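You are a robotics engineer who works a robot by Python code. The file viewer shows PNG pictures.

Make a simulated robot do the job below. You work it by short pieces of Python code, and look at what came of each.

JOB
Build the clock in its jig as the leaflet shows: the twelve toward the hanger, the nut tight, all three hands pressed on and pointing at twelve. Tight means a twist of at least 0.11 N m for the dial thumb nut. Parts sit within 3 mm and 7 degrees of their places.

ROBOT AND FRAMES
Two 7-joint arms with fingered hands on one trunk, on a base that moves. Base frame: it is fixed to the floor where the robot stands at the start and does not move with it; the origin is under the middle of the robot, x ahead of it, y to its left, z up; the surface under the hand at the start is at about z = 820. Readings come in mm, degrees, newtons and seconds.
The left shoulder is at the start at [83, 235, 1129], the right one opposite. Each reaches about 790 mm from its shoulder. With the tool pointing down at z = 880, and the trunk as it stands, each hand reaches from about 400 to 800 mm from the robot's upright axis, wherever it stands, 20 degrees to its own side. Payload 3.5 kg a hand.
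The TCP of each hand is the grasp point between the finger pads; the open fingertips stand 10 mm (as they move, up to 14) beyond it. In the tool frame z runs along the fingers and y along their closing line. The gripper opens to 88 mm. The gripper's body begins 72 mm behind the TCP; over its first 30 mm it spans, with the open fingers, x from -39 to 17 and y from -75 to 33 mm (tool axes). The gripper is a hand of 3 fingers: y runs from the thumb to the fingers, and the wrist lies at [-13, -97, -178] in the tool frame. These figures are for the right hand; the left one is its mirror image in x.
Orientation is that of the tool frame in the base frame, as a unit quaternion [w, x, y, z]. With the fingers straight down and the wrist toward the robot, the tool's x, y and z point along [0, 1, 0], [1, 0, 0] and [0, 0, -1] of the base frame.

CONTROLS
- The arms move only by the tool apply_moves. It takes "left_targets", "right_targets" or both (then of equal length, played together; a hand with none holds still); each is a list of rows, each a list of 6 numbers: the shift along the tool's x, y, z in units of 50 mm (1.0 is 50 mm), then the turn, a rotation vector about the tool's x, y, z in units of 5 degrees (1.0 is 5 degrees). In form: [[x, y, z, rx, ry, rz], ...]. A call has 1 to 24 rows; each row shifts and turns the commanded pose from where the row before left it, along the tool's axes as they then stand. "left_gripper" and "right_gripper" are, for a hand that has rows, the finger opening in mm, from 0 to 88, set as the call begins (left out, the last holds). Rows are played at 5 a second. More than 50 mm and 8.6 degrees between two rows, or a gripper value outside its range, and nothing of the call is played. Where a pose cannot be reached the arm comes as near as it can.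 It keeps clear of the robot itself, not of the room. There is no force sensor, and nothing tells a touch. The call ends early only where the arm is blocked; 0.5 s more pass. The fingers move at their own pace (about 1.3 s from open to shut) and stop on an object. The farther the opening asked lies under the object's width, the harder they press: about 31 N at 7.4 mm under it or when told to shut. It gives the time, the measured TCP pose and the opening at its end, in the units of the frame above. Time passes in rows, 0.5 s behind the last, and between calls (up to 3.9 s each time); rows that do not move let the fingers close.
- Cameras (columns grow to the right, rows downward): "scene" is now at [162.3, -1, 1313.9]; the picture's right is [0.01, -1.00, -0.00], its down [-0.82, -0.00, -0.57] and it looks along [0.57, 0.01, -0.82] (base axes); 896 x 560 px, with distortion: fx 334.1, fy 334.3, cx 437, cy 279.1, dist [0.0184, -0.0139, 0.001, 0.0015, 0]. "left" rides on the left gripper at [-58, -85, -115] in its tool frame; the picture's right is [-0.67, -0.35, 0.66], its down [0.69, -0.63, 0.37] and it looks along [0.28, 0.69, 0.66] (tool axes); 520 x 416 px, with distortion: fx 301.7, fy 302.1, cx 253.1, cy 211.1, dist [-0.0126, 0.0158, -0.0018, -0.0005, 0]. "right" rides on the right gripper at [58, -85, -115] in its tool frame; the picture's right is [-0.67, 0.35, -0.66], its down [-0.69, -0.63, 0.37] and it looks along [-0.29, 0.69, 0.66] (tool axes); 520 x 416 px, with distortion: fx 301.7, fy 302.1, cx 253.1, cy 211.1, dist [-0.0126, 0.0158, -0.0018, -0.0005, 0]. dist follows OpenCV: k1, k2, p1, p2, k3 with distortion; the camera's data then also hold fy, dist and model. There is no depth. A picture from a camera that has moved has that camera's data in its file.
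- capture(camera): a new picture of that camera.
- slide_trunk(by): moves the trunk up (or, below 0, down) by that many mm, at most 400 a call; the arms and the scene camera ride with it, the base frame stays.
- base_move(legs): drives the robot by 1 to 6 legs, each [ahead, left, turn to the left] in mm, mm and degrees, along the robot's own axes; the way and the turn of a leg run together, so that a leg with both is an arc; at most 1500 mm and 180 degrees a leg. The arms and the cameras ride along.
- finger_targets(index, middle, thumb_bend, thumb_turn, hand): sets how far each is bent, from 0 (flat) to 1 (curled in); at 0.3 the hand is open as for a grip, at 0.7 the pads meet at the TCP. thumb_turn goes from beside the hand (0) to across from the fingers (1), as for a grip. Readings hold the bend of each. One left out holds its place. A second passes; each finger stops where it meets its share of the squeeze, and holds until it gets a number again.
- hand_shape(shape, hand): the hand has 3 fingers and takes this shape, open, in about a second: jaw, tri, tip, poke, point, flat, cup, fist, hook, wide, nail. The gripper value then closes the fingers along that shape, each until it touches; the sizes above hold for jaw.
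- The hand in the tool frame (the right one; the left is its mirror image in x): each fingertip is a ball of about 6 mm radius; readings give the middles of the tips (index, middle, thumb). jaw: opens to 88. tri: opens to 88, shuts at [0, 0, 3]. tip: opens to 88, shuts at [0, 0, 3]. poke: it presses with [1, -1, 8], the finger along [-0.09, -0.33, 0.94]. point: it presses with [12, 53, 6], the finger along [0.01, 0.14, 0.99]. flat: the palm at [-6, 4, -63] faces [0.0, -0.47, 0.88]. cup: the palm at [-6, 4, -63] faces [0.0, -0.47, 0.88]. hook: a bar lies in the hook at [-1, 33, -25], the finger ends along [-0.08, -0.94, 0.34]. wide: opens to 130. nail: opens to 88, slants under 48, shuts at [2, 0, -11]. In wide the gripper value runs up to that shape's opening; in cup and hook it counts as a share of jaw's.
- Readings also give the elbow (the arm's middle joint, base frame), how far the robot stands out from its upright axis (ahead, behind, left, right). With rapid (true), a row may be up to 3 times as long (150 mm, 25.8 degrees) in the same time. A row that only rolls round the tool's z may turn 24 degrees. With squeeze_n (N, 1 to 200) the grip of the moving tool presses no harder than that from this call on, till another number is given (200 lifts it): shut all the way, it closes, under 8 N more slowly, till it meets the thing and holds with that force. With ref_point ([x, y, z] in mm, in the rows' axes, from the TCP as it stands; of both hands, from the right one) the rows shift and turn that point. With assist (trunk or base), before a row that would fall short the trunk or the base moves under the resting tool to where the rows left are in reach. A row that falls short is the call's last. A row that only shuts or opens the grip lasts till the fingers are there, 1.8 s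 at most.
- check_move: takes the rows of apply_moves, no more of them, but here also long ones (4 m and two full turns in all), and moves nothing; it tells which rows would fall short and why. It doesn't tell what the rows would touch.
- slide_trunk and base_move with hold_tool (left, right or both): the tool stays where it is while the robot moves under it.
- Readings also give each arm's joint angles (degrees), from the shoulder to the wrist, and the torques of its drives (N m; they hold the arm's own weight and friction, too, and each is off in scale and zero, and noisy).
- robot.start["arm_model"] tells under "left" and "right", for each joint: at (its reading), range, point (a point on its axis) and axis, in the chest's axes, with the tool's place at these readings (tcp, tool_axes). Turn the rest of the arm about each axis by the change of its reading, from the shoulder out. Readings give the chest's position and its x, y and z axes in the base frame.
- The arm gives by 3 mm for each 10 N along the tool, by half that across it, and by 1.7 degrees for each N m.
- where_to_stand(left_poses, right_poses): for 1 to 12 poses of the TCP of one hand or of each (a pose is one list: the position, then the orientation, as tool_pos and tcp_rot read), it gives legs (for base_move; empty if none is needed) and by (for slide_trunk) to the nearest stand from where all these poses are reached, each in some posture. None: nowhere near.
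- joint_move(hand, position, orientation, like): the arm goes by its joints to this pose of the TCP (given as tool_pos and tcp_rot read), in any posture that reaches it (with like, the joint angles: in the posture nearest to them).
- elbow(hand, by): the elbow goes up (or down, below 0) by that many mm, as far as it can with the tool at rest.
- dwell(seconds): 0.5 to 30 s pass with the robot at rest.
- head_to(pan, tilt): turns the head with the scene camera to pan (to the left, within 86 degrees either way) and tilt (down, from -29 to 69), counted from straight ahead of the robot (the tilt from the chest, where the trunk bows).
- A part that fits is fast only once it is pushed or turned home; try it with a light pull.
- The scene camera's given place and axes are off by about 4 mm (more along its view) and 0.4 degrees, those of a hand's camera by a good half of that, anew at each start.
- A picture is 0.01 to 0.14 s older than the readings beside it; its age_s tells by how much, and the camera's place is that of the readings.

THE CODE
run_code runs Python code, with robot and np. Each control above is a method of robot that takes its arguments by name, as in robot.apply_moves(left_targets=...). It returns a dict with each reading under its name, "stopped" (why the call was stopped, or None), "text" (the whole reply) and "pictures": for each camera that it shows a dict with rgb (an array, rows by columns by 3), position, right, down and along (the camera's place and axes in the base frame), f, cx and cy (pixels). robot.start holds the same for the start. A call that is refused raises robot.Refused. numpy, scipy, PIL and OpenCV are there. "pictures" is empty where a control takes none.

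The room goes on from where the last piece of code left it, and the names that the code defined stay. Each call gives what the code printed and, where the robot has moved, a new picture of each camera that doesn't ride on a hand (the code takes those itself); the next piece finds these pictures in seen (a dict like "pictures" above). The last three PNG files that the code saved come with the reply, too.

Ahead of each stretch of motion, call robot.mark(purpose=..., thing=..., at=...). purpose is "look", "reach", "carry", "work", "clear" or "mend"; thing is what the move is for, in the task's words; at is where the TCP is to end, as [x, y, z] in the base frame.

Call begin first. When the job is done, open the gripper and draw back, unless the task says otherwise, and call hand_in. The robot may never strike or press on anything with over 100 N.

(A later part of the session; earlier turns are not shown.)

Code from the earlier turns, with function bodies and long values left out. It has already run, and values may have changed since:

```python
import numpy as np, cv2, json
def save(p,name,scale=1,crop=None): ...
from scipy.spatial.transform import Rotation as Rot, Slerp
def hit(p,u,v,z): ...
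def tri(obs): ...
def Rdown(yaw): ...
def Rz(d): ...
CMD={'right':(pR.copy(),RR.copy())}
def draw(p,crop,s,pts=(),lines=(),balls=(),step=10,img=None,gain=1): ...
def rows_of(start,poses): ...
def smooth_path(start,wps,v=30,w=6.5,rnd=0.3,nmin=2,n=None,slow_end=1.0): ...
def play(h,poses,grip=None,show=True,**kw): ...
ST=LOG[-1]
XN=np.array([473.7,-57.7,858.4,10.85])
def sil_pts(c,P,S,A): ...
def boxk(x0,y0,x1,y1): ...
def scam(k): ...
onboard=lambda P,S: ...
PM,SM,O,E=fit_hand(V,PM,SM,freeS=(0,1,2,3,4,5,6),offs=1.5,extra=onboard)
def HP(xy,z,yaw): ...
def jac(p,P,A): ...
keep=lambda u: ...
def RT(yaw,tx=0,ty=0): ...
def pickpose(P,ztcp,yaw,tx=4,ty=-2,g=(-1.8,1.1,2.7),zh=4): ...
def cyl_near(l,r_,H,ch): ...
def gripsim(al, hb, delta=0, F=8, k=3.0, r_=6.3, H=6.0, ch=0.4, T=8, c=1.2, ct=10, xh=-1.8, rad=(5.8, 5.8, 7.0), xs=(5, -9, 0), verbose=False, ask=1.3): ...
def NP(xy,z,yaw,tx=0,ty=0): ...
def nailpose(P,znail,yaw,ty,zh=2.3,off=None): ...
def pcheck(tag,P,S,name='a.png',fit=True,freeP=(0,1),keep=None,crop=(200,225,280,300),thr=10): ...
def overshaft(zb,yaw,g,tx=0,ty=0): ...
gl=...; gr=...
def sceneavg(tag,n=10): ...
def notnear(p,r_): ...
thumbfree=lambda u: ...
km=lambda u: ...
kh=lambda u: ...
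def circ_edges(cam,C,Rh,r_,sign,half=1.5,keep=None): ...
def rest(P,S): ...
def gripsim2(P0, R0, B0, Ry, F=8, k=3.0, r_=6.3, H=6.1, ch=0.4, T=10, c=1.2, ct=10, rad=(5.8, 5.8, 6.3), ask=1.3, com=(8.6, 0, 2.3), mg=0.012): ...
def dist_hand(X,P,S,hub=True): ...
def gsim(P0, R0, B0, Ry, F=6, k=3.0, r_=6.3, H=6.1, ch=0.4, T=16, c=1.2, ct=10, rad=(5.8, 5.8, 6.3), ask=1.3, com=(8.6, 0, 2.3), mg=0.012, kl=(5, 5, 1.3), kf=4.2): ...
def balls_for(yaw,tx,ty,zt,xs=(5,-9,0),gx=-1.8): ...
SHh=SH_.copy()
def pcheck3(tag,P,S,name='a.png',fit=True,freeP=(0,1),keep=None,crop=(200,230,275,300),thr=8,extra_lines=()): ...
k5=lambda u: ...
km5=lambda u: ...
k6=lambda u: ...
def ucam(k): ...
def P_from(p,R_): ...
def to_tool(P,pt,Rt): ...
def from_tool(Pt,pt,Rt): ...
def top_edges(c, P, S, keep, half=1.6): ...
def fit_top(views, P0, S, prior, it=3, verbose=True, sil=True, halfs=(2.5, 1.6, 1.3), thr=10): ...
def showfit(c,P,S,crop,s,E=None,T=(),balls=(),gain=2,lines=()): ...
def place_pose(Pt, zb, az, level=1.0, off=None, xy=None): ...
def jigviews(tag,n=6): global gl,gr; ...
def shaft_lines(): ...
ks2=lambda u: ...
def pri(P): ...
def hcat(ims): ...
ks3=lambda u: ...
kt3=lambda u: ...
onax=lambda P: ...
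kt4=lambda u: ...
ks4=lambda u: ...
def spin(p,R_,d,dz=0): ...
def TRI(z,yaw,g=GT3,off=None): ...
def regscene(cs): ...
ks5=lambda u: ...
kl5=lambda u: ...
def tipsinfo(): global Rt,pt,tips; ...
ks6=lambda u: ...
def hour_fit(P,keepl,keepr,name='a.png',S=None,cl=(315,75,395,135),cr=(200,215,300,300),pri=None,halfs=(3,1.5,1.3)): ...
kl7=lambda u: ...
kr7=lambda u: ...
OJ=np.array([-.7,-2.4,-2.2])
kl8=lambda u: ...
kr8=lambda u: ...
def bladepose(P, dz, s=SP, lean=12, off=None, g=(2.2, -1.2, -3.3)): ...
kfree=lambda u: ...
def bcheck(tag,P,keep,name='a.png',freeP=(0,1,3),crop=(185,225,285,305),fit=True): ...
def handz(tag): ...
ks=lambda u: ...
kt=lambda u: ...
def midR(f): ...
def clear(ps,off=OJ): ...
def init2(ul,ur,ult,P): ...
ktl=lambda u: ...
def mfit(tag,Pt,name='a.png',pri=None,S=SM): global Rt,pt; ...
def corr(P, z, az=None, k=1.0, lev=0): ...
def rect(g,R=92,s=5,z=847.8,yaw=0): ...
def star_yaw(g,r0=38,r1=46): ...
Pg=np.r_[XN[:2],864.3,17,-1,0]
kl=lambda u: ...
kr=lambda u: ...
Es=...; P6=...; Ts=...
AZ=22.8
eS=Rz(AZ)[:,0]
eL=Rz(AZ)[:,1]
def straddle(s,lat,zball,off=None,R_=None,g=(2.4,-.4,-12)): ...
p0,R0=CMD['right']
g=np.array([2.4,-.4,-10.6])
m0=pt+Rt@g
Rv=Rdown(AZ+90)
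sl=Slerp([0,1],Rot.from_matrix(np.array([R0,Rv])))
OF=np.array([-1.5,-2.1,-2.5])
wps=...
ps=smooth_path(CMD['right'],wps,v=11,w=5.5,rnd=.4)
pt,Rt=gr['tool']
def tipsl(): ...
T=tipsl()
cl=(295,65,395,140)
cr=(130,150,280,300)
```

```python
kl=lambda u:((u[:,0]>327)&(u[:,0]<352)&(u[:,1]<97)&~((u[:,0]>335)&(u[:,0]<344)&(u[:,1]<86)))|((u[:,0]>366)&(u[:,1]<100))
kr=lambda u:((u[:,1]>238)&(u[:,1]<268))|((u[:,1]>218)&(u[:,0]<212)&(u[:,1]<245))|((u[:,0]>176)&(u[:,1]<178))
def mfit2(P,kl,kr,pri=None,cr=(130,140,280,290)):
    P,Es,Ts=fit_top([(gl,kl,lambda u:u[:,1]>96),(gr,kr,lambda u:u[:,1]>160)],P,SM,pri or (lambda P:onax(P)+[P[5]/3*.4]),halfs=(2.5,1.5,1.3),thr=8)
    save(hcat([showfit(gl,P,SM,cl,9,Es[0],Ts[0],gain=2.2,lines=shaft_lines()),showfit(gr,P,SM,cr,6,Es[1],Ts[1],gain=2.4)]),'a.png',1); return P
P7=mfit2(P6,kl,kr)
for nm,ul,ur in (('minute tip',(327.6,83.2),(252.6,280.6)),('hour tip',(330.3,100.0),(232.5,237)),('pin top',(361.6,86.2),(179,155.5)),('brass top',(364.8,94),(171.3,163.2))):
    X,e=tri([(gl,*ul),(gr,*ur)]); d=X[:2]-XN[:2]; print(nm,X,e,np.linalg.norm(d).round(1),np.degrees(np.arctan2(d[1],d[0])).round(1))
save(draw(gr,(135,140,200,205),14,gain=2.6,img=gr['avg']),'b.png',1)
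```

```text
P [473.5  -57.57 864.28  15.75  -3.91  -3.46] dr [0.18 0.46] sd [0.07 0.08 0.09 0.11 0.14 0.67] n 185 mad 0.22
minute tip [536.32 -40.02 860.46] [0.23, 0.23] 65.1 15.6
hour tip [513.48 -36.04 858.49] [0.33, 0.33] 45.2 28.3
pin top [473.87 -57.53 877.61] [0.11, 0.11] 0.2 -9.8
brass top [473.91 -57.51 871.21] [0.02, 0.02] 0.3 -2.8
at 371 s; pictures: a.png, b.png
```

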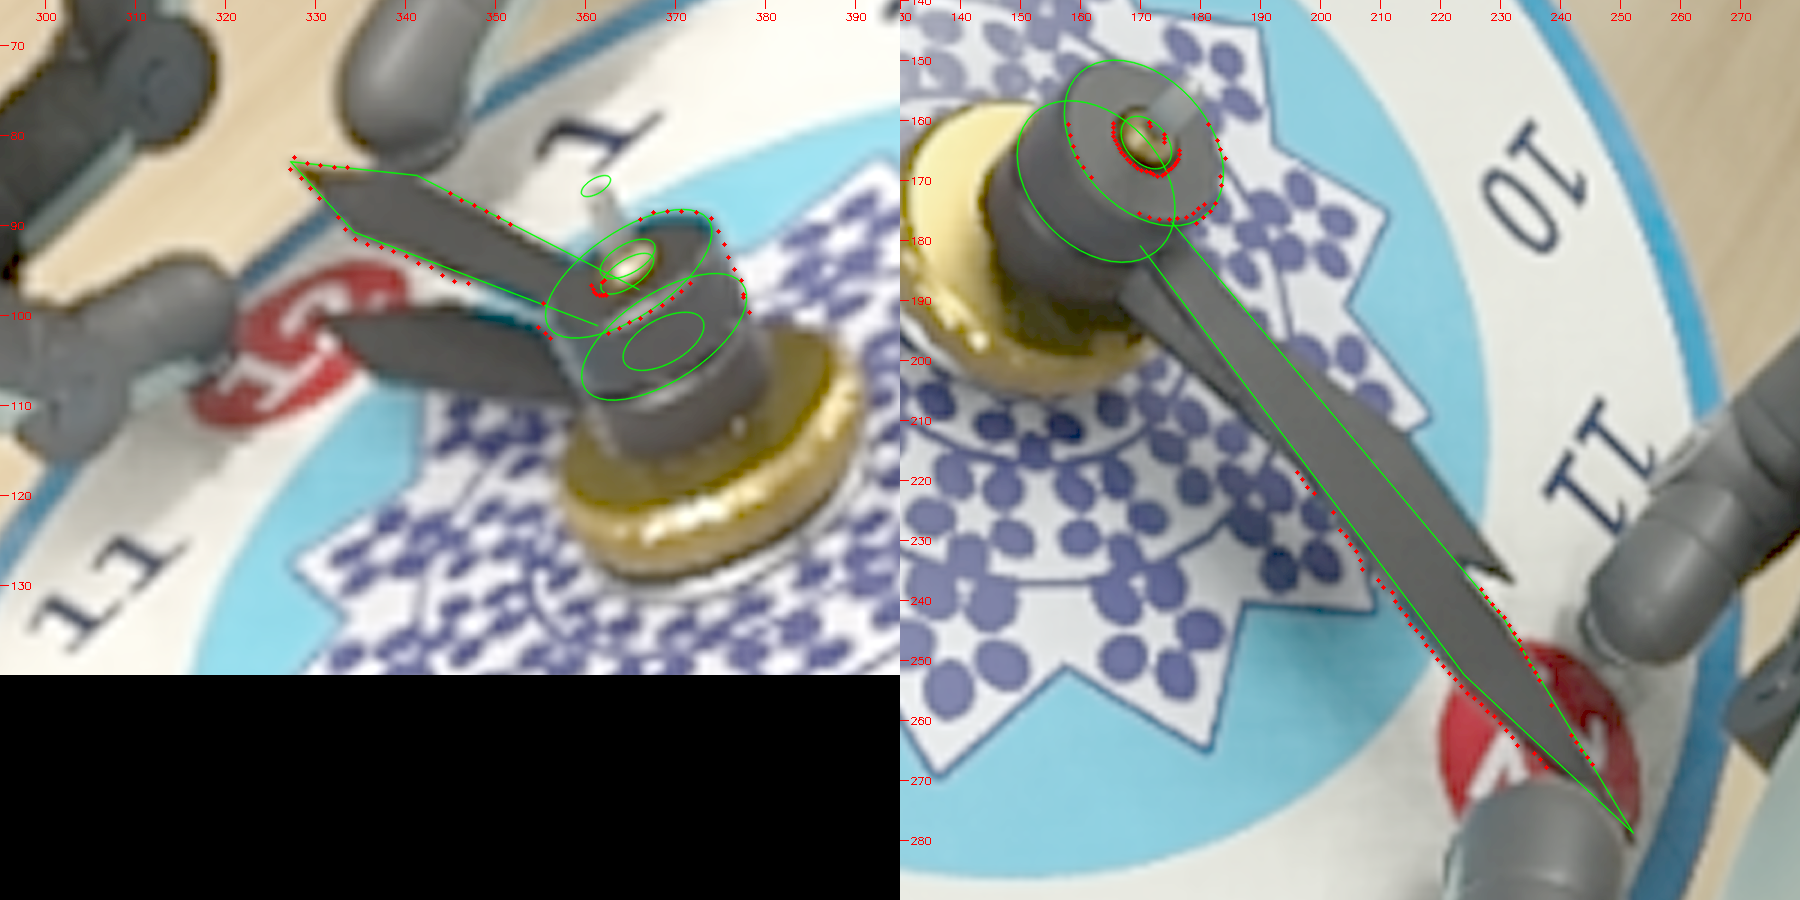

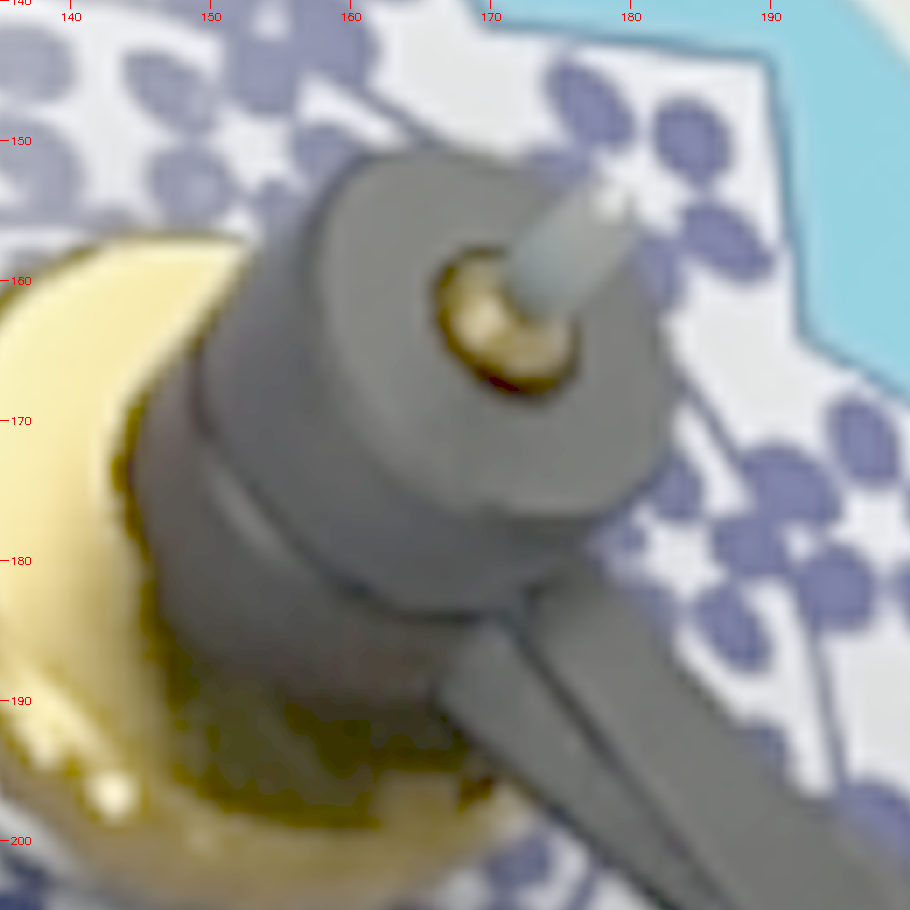

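```python
p0,R0=CMD['right']
robot.mark(purpose='work',thing='minute hand',at=[float(x) for x in (p0+eL*10.3).round()])
ps=[(p0+eL*l+[0,0,z],R0) for l,z in ((1,-1.3),(2.8,-2.2),(4.8,-2.4),(6.8,-2.4),(8.5,-2.4),(9.7,-2.4),(10.3,-2.4),(10.3,-2.4))]
play('right',ps)
jigviews('147'); pt,Rt=gr['tool']; T=tipsl()
Pg=P7.copy(); Pg[3]=22.3
cl=(295,65,395,140); cr=(125,150,275,300)
save(hcat([showfit(gl,Pg,SM,cl,9,None,gain=2.2,lines=shaft_lines()),showfit(gr,Pg,SM,cr,6,None,gain=2,balls=[(T[0],5.8),(T[2],6.2)])]),'a.png',1)
save(hcat([draw(gl,cl,9,gain=2.2,img=gl['avg']),draw(gr,cr,6,gain=2,img=gr['avg'])]),'b.png',1)
```

```text
t 372.8 right tcp [523.3 -26.4 849. ] err [-2.79 -0.55 -2.4 ] rot err [ 0.18  0.27 -0.07] w 15.8 
   tips [[1.0, 14.1, -9.6], [-8.0, -3.1, -40.0], [1.2, -15.8, -13.1]] bend [0.72, 0.93, 0.5, 1.0] 
   q [60.4, 39.3, -32.6, 71.5, 123.3, -104.1, -34.0] tq [14.68, 5.62, 4.7, 2.45, 0.35, 0.19, 0.05] elbow [348.1, -293.7, 993.9]
dial L [471.98 -55.36 848.12  -0.08  -0.02  22.92] R [471.9  -54.83 847.83   0.13   0.05  24.21] off [-1.17 -2.44 -2.38]
tips s,lat,z [[57.7, 21.1, 858.7], [66.7, 3.8, 889.0], [57.4, -8.8, 862.1]]
at 373 s; pictures: scene, a.png, b.png
```

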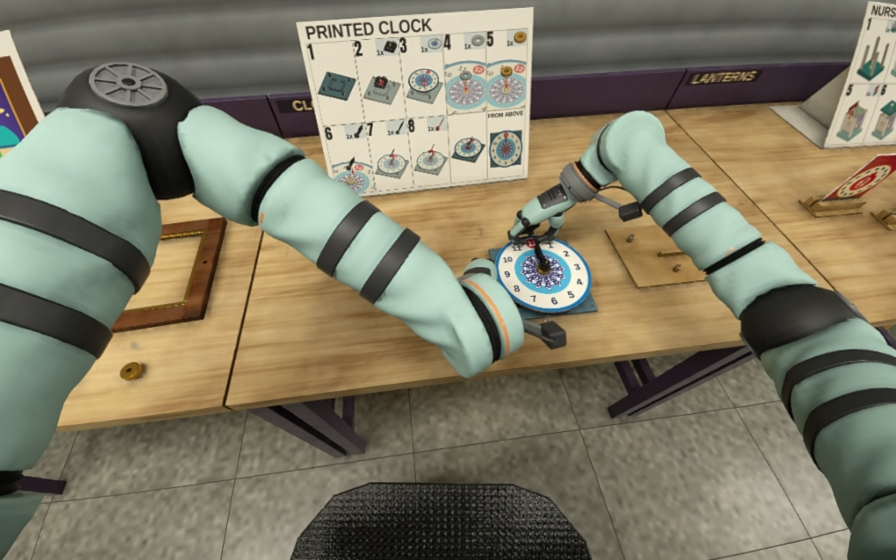

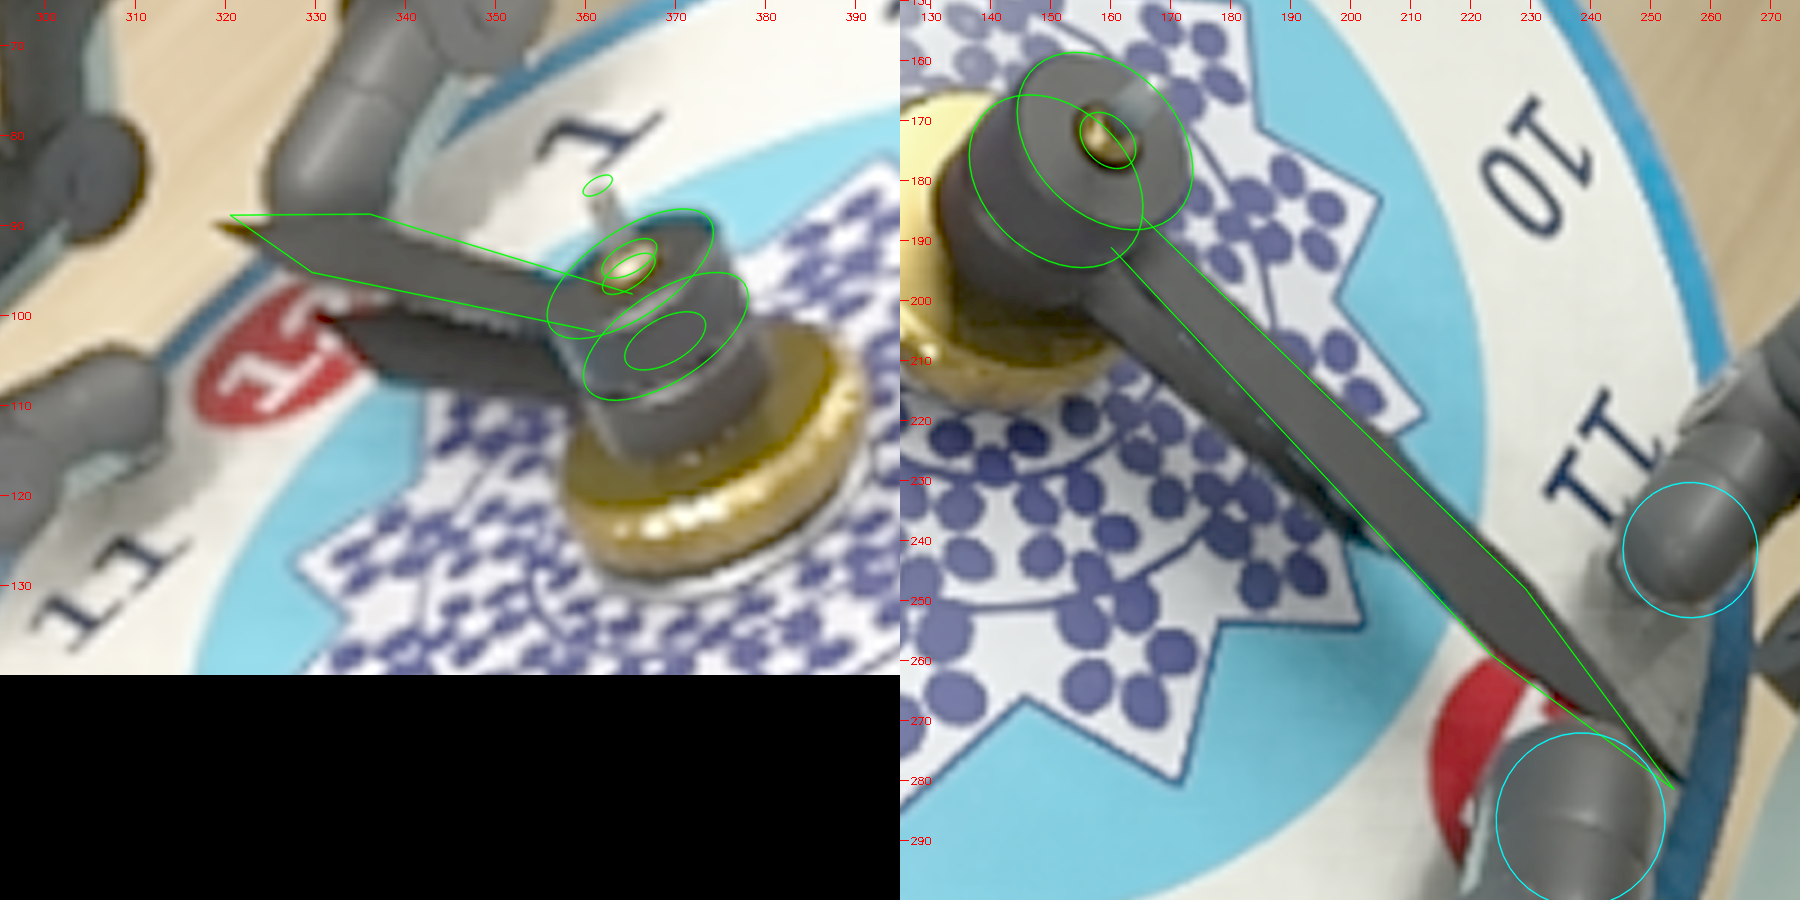

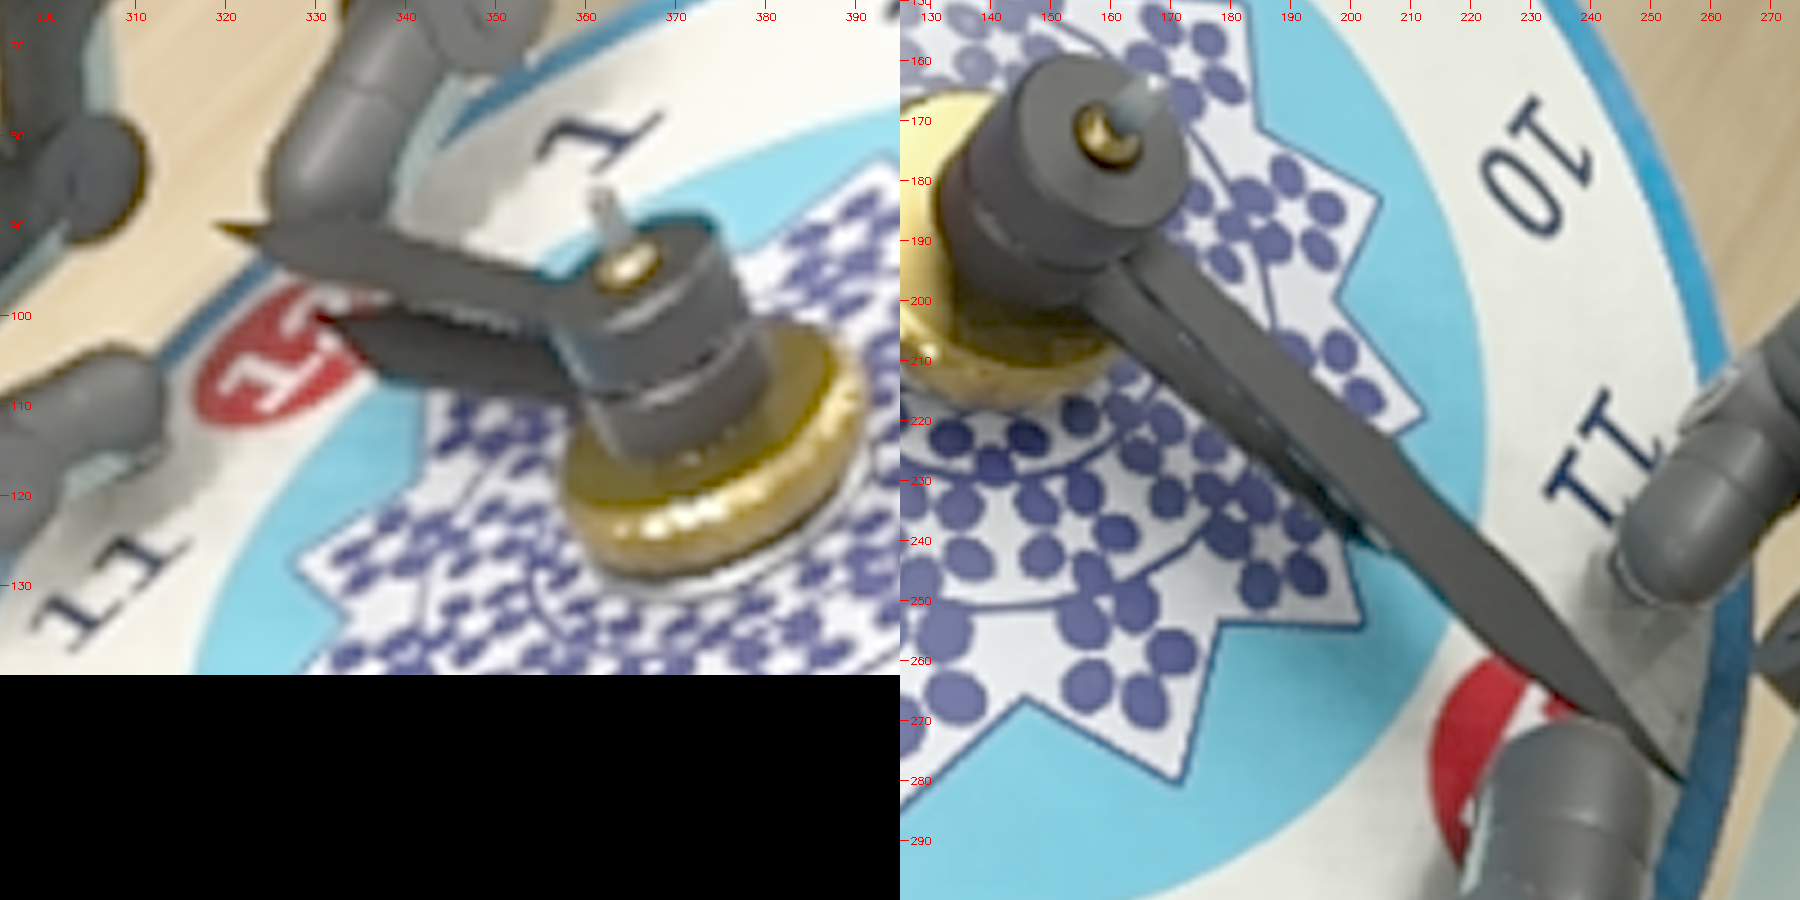

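```python
for nm,ul,ur in (('minute tip',(318.8,90.0),(256.3,280.6)),):
    X,e=tri([(gl,*ul),(gr,*ur)]); d=X[:2]-XN[:2]; print(nm,X,e,np.linalg.norm(d).round(1),np.degrees(np.arctan2(d[1],d[0])).round(1))
kl=lambda u:((u[:,0]>318)&(u[:,0]<325))|((u[:,0]>339)&(u[:,0]<352)&(u[:,1]<97))|((u[:,0]>366)&(u[:,1]<100))
kr=lambda u:((u[:,1]>245)&(u[:,1]<266))|((u[:,1]>225)&(u[:,0]>210)&(u[:,1]<246))|((u[:,0]>166)&(u[:,1]<186))
Pg[3]=23.2
P8=mfit2(Pg,kl,kr,cr=(125,150,275,300))
```

```text
minute tip [533.48 -31.37 860.91] [0.07, 0.07] 65.3 23.6
P [473.43 -57.56 864.44  23.38  -3.87  -2.44] dr [0.18 0.83] sd [0.04 0.06 0.07 0.1  0.12 0.52] n 194 mad 0.12
at 373 s; pictures: a.png
```

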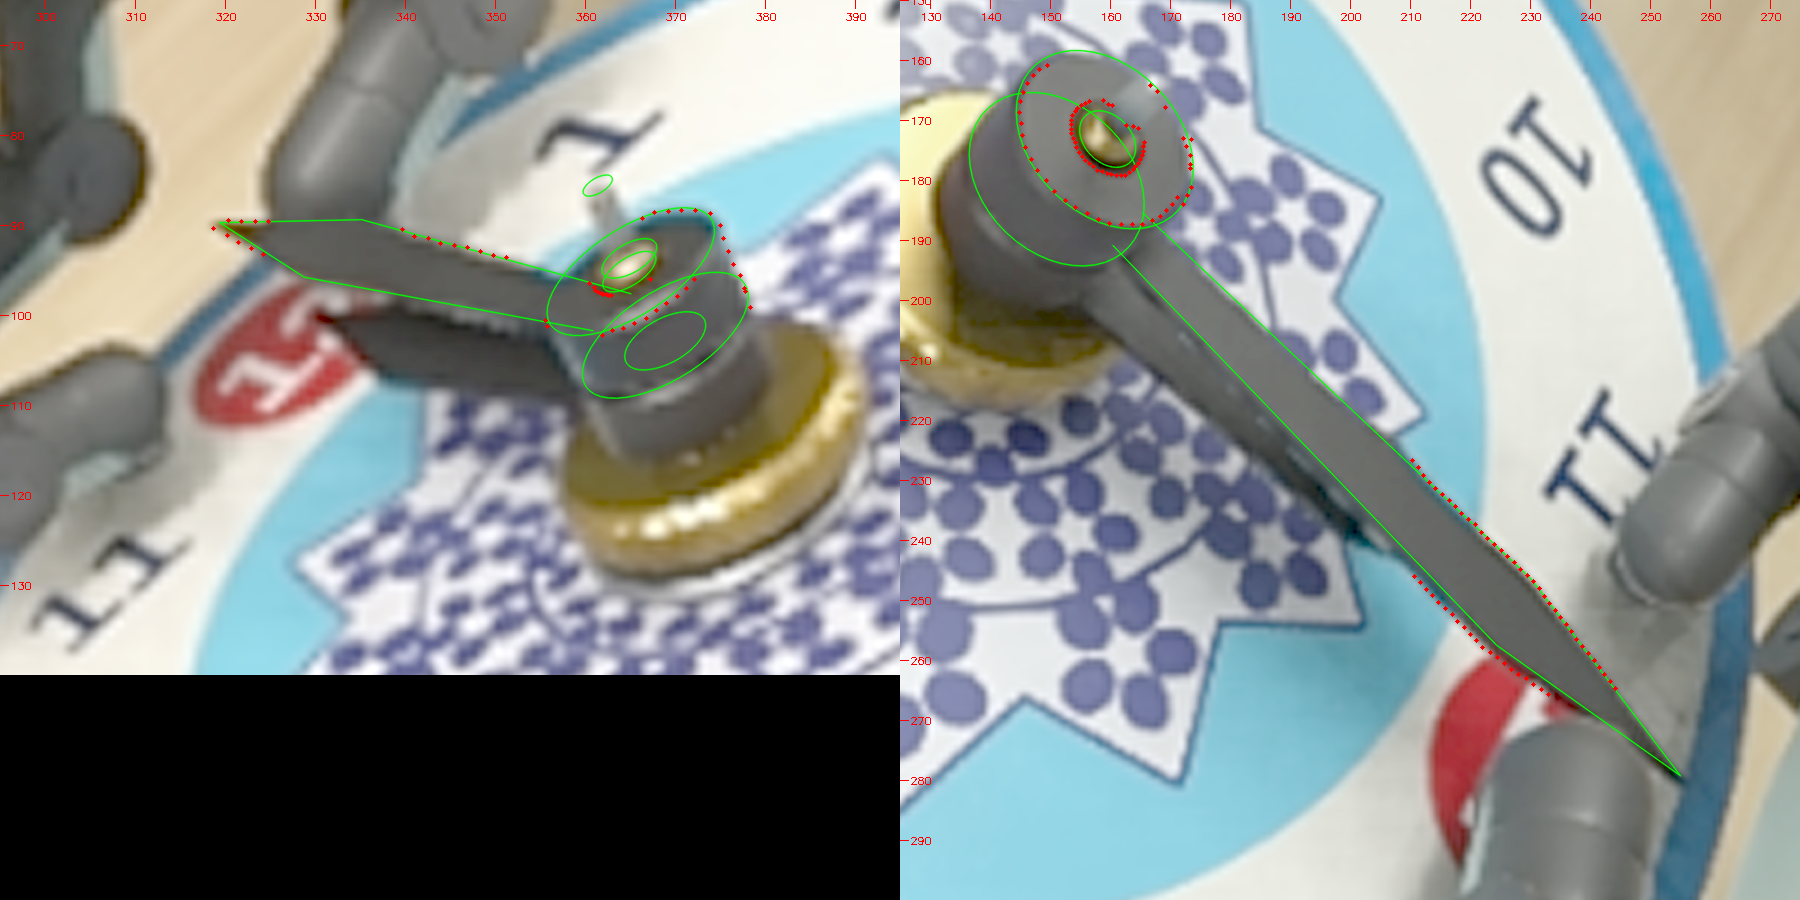

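```python
OF=np.array([-1.5,-2.1,-2.45]); p0,R0=CMD['right']
gN=(2.5,-.6,-11.5)
a1=(p0-eL*3+[0,0,2],R0); a2=(p0-eL*5-eS*3+[0,0,11],R0); a3=straddle(44,0,882,OF,g=gN)
robot.mark(purpose='reach',thing='minute hand',at=[float(x) for x in straddle(0,0,884,OF,g=gN)[0].round()])
play('right',[(p0-eL*1.5+[0,0,.3],R0),a1,(p0-eL*4.5-eS*1+[0,0,6],R0),(p0-eL*5.5-eS*5+[0,0,13],R0),a3],show=False)
ps=smooth_path(CMD['right'],[straddle(14,0,889,OF,g=gN),straddle(0,0,889,OF,g=gN),straddle(0,0,885,OF,g=gN)],v=9,rnd=.4)
play('right',ps+[ps[-1]],grip=3)
jigviews('148'); pt,Rt=gr['tool']; T=tipsl()
cl=(310,55,390,125); cr=(205,220,285,300)
save(hcat([showfit(gl,P8,SM,cl,11,None,gain=2.2,lines=shaft_lines(),balls=[(T[0],5.8),(T[2],6.2)]),showfit(gr,P8,SM,cr,10,None,gain=2,lines=shaft_lines(),balls=[(T[0],5.8),(T[2],6.2)])]),'a.png',1)
save(hcat([draw(gl,cl,11,gain=2.2,img=gl['avg']),draw(gr,cr,10,gain=2,img=gr['avg'])]),'b.png',1)
```

```text
t 376.3 right tcp [474.9 -54.1 874. ] err [-2.33 -0.23 -1.95] rot err [ 0.18  0.27 -0.07] w 4.5 
   tips [[2.6, 8.3, -10.9], [-7.4, -4.2, -38.8], [2.0, -7.7, -12.0]] bend [0.74, 0.93, 0.51, 1.0] 
   q [53.4, 47.5, -29.9, 90.5, 126.2, -103.8, -24.7] tq [12.3, 6.07, 5.05, 2.15, 0.34, 0.26, 0.03] elbow [327.4, -345.0, 992.0]
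dial L [472.08 -55.37 848.12  -0.1   -0.04  22.88] R [472.96 -54.63 847.88   0.15   0.03  23.  ] off [-1.8  -1.78 -2.09]
tips s,lat,z [[-0.2, 9.3, 884.8], [9.9, -3.3, 912.6], [0.4, -6.7, 885.8]]
at 376 s; pictures: scene, a.png, b.png
```

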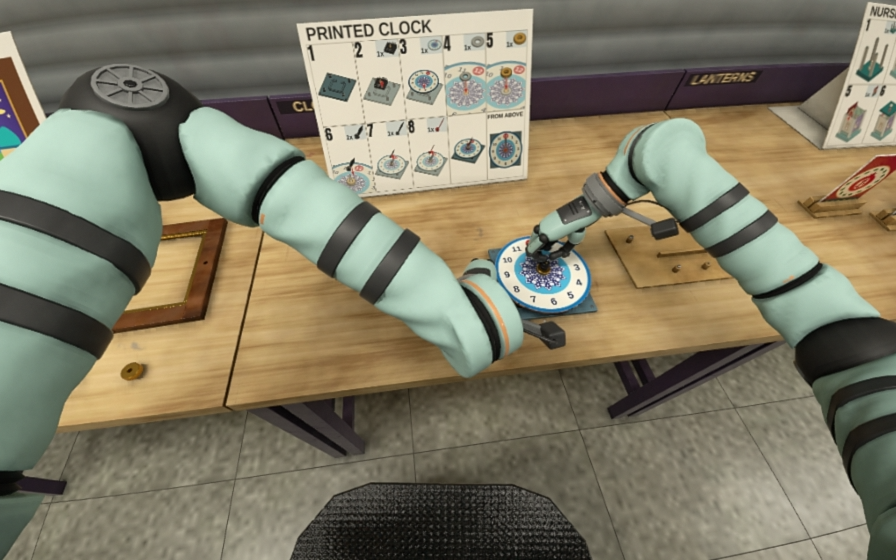

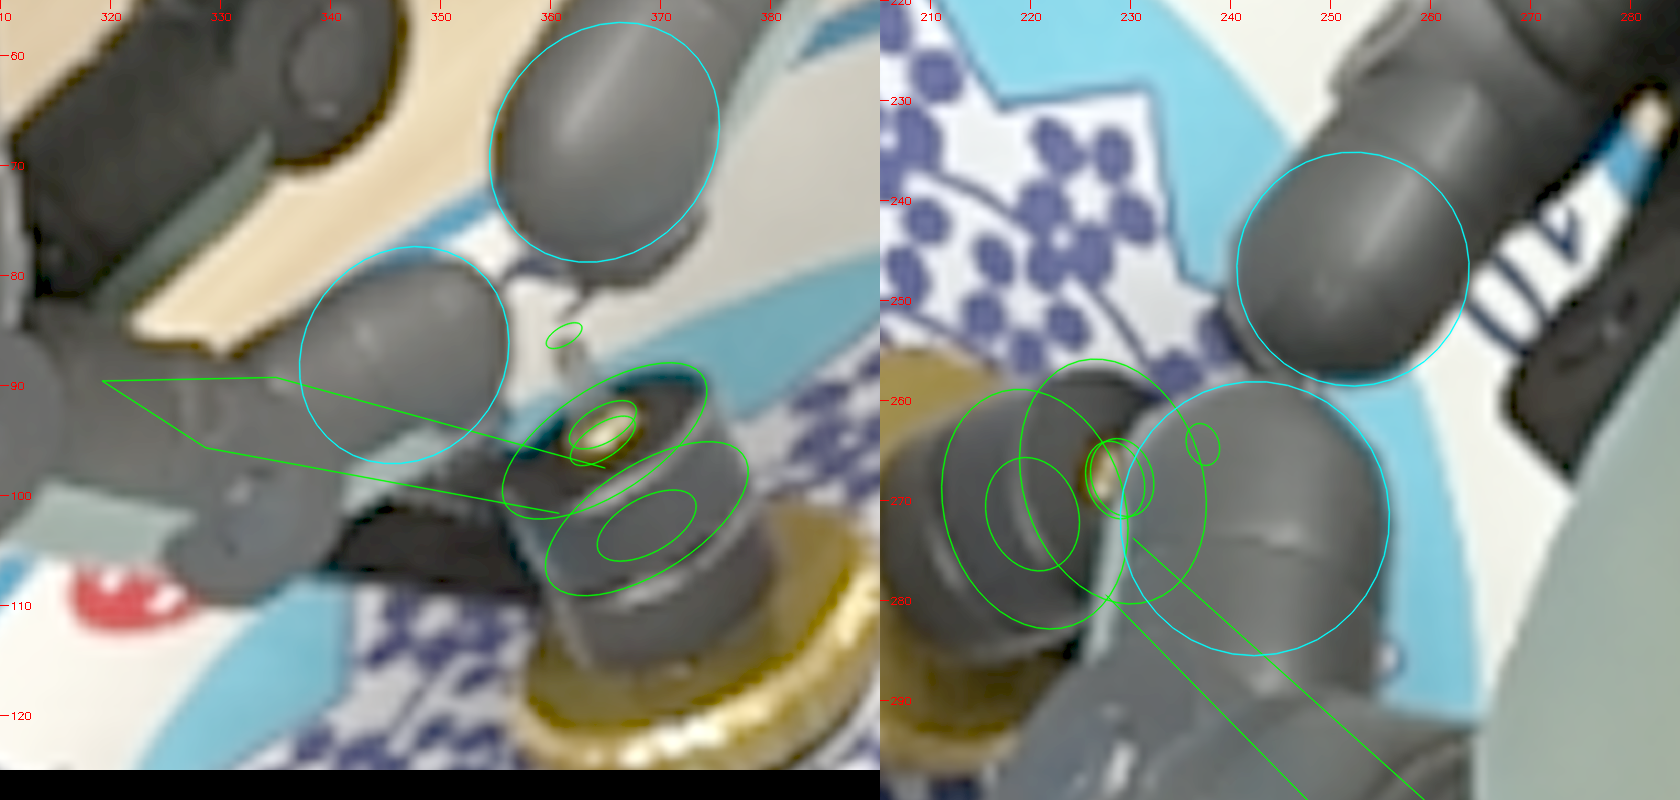

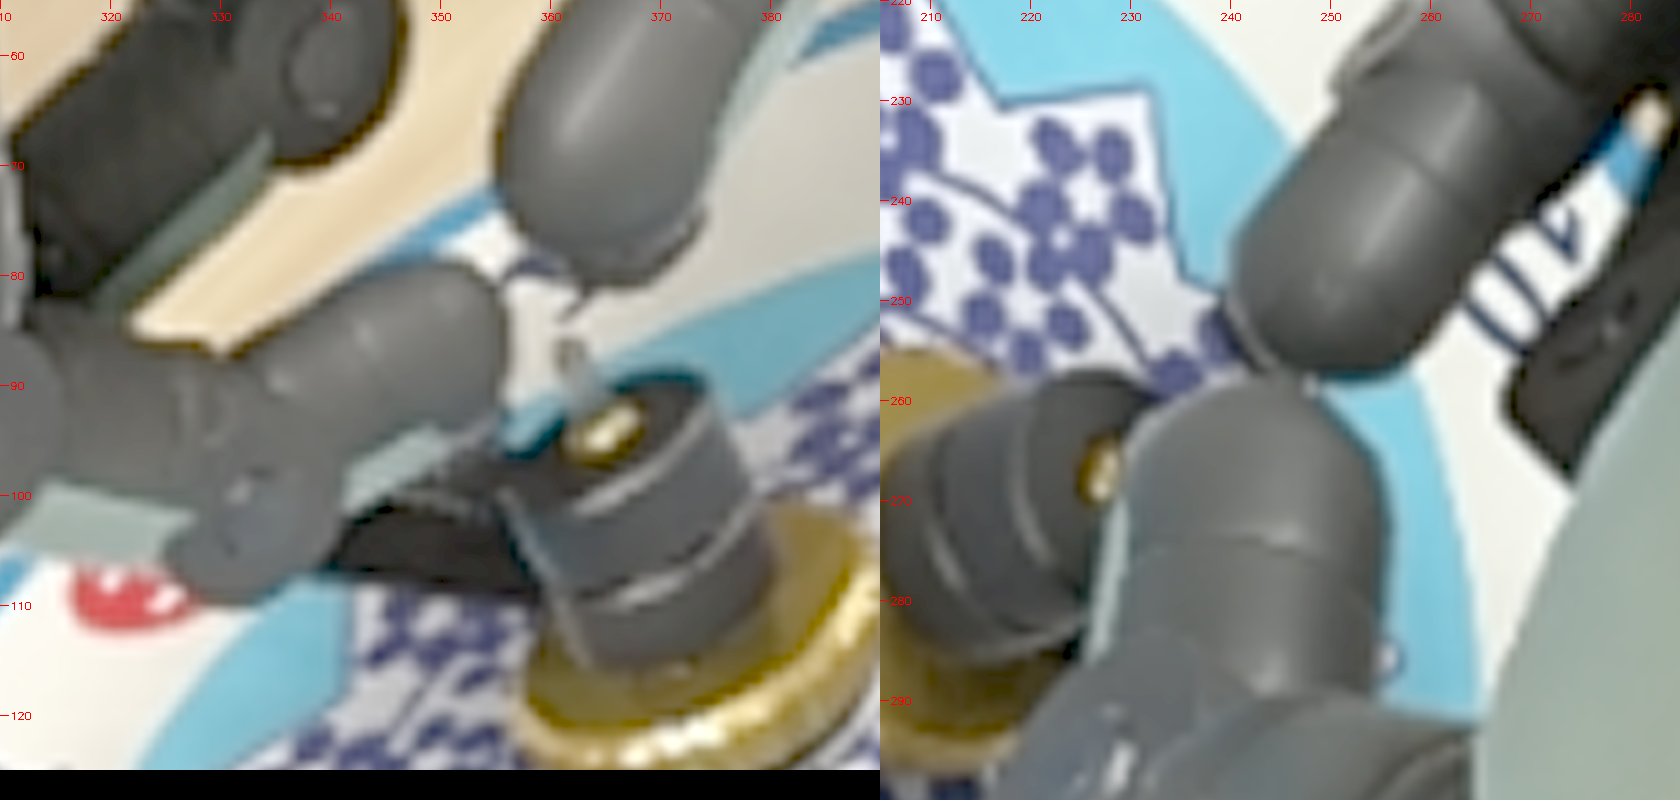

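```python
p0,R0=CMD['right']; S_free=dict(ST)
robot.mark(purpose='work',thing='minute hand',at=[float(x) for x in (p0+[0,0,-9]).round()])
ps=[(p0-eL*l+[0,0,z],R0) for l,z in ((.9,-.7),(1.25,-2.3),(1.25,-4.2),(1.25,-5.5),(1.25,-6),(1.25,-6))]
play('right',ps)
def look(tag,P,S=SM,cl=(310,60,390,130),cr=(205,220,285,300)):
    global pt,Rt,T
    jigviews(tag); pt,Rt=gr['tool']; T=tipsl(); print('tcp',pt,'dtq',np.array(ST['right_joint torques'])-S_free['right_joint torques'])
    save(hcat([showfit(gl,P,S,cl,11,None,gain=2.2,lines=shaft_lines()),showfit(gr,P,S,cr,10,None,gain=2,lines=shaft_lines())]),'a.png',1)
    save(hcat([draw(gl,cl,11,gain=2.4,img=gl['avg']),draw(gr,cr,10,gain=2.2,img=gr['avg'])]),'b.png',1)
look('149',P8)
```

```text
t 377.6 right tcp [475.4 -56.8 867.8] err [-2.32 -1.77 -2.15] rot err [ 0.18  0.27 -0.07] w 4.5 
   tips [[2.6, 8.3, -10.9], [-7.4, -4.2, -38.8], [2.0, -7.7, -12.0]] bend [0.74, 0.93, 0.51, 1.0] 
   q [52.8, 47.2, -29.8, 90.0, 125.7, -103.6, -25.7] tq [12.42, 5.95, 5.14, 2.08, 0.3, 0.29, 0.08] elbow [325.7, -345.9, 989.3]
dial L [471.95 -55.42 848.18  -0.07  -0.03  23.01] R [472.6  -55.87 848.31   0.09   0.01  22.97] off [-1.28 -2.16 -2.23]
tips s,lat,z [[0.1, 7.5, 878.7], [10.2, -5.1, 906.5], [0.7, -8.5, 879.7]]
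tcp [476.43 -57.18 867.72] dtq [ 0.12 -0.12  0.09 -0.07 -0.04  0.03  0.05]
at 378 s; pictures: scene, a.png, b.png
```

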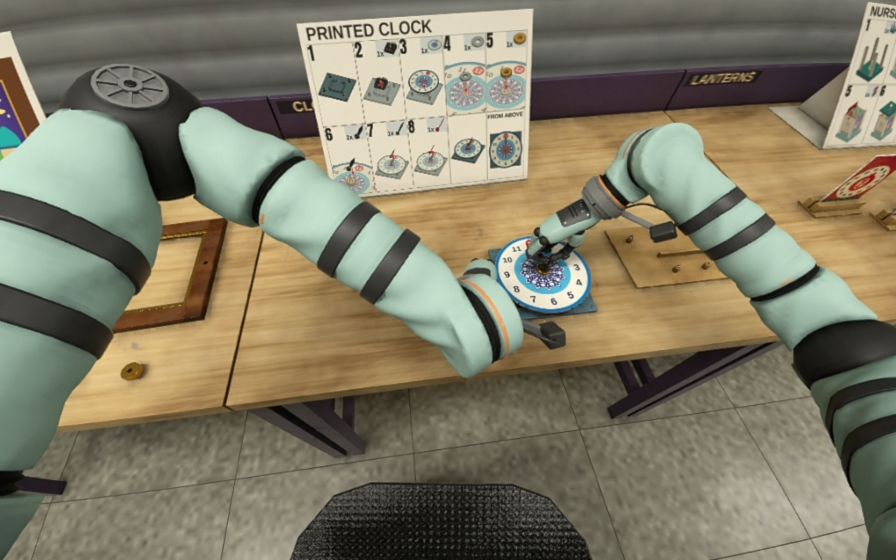

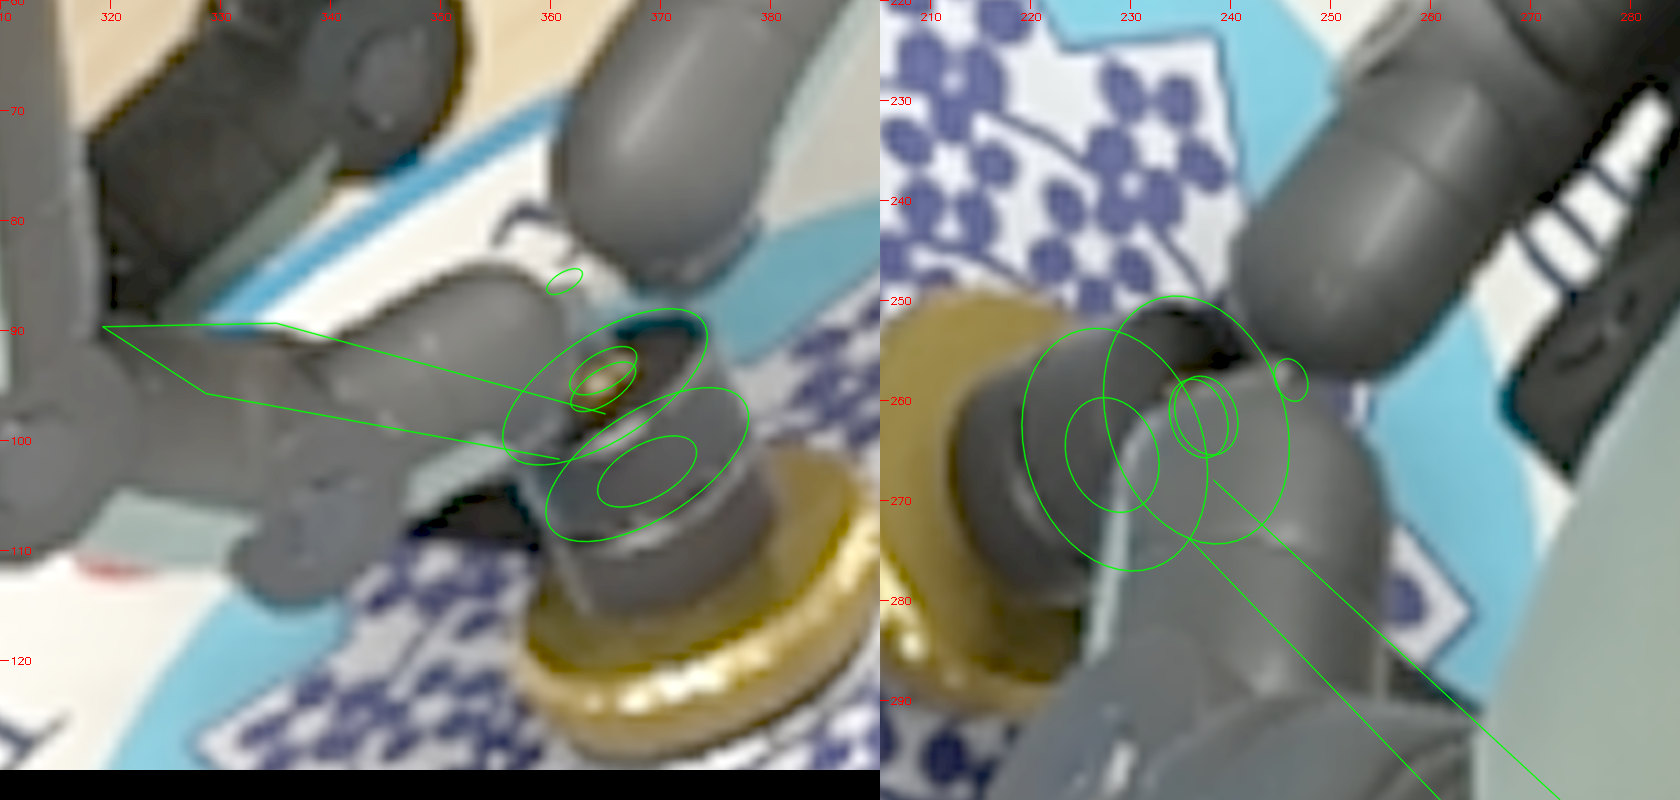

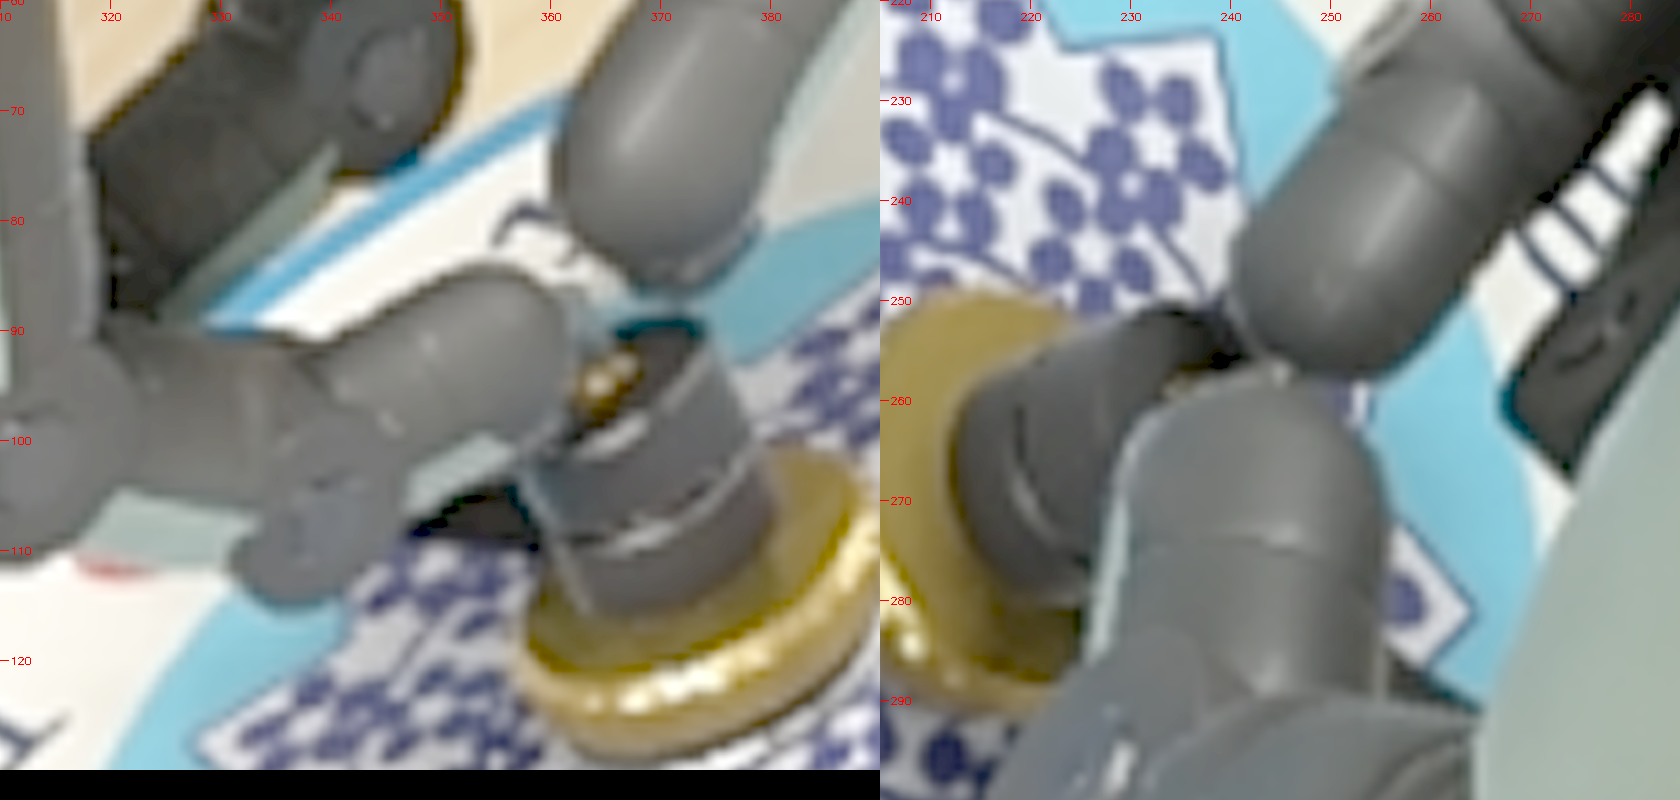

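```python
p0,R0=CMD['right']
ps=[(p0+eL*l+[0,0,z],R0) for l,z in ((.3,-.3),(.35,-.9),(.35,-1.5),(.35,-1.8),(.35,-1.8))]
play('right',ps)
look('150',P8)
```

```text
t 378.8 right tcp [475.9 -55.5 866.6] err [-1.68 -0.8  -1.55] rot err [ 0.18  0.27 -0.07] w 4.5 
   tips [[2.6, 8.3, -10.9], [-7.4, -4.2, -38.8], [2.0, -7.7, -12.0]] bend [0.74, 0.93, 0.51, 1.0] 
   q [52.7, 47.0, -29.9, 89.8, 125.5, -103.5, -25.9] tq [12.48, 5.69, 4.99, 2.01, 0.22, 0.24, 0.01] elbow [327.0, -342.4, 988.1]
dial L [472.03 -55.38 848.11  -0.07  -0.06  23.43] R [472.23 -55.64 847.67  -0.     0.06  23.02] off [-1.05 -2.11 -2.3 ]
tips s,lat,z [[0.3, 7.8, 876.8], [10.4, -4.8, 904.6], [1.0, -8.2, 877.8]]
tcp [476.53 -56.81 865.85] dtq [ 0.18 -0.38 -0.06 -0.14 -0.12 -0.02 -0.02]
at 379 s; pictures: scene, a.png, b.png
```

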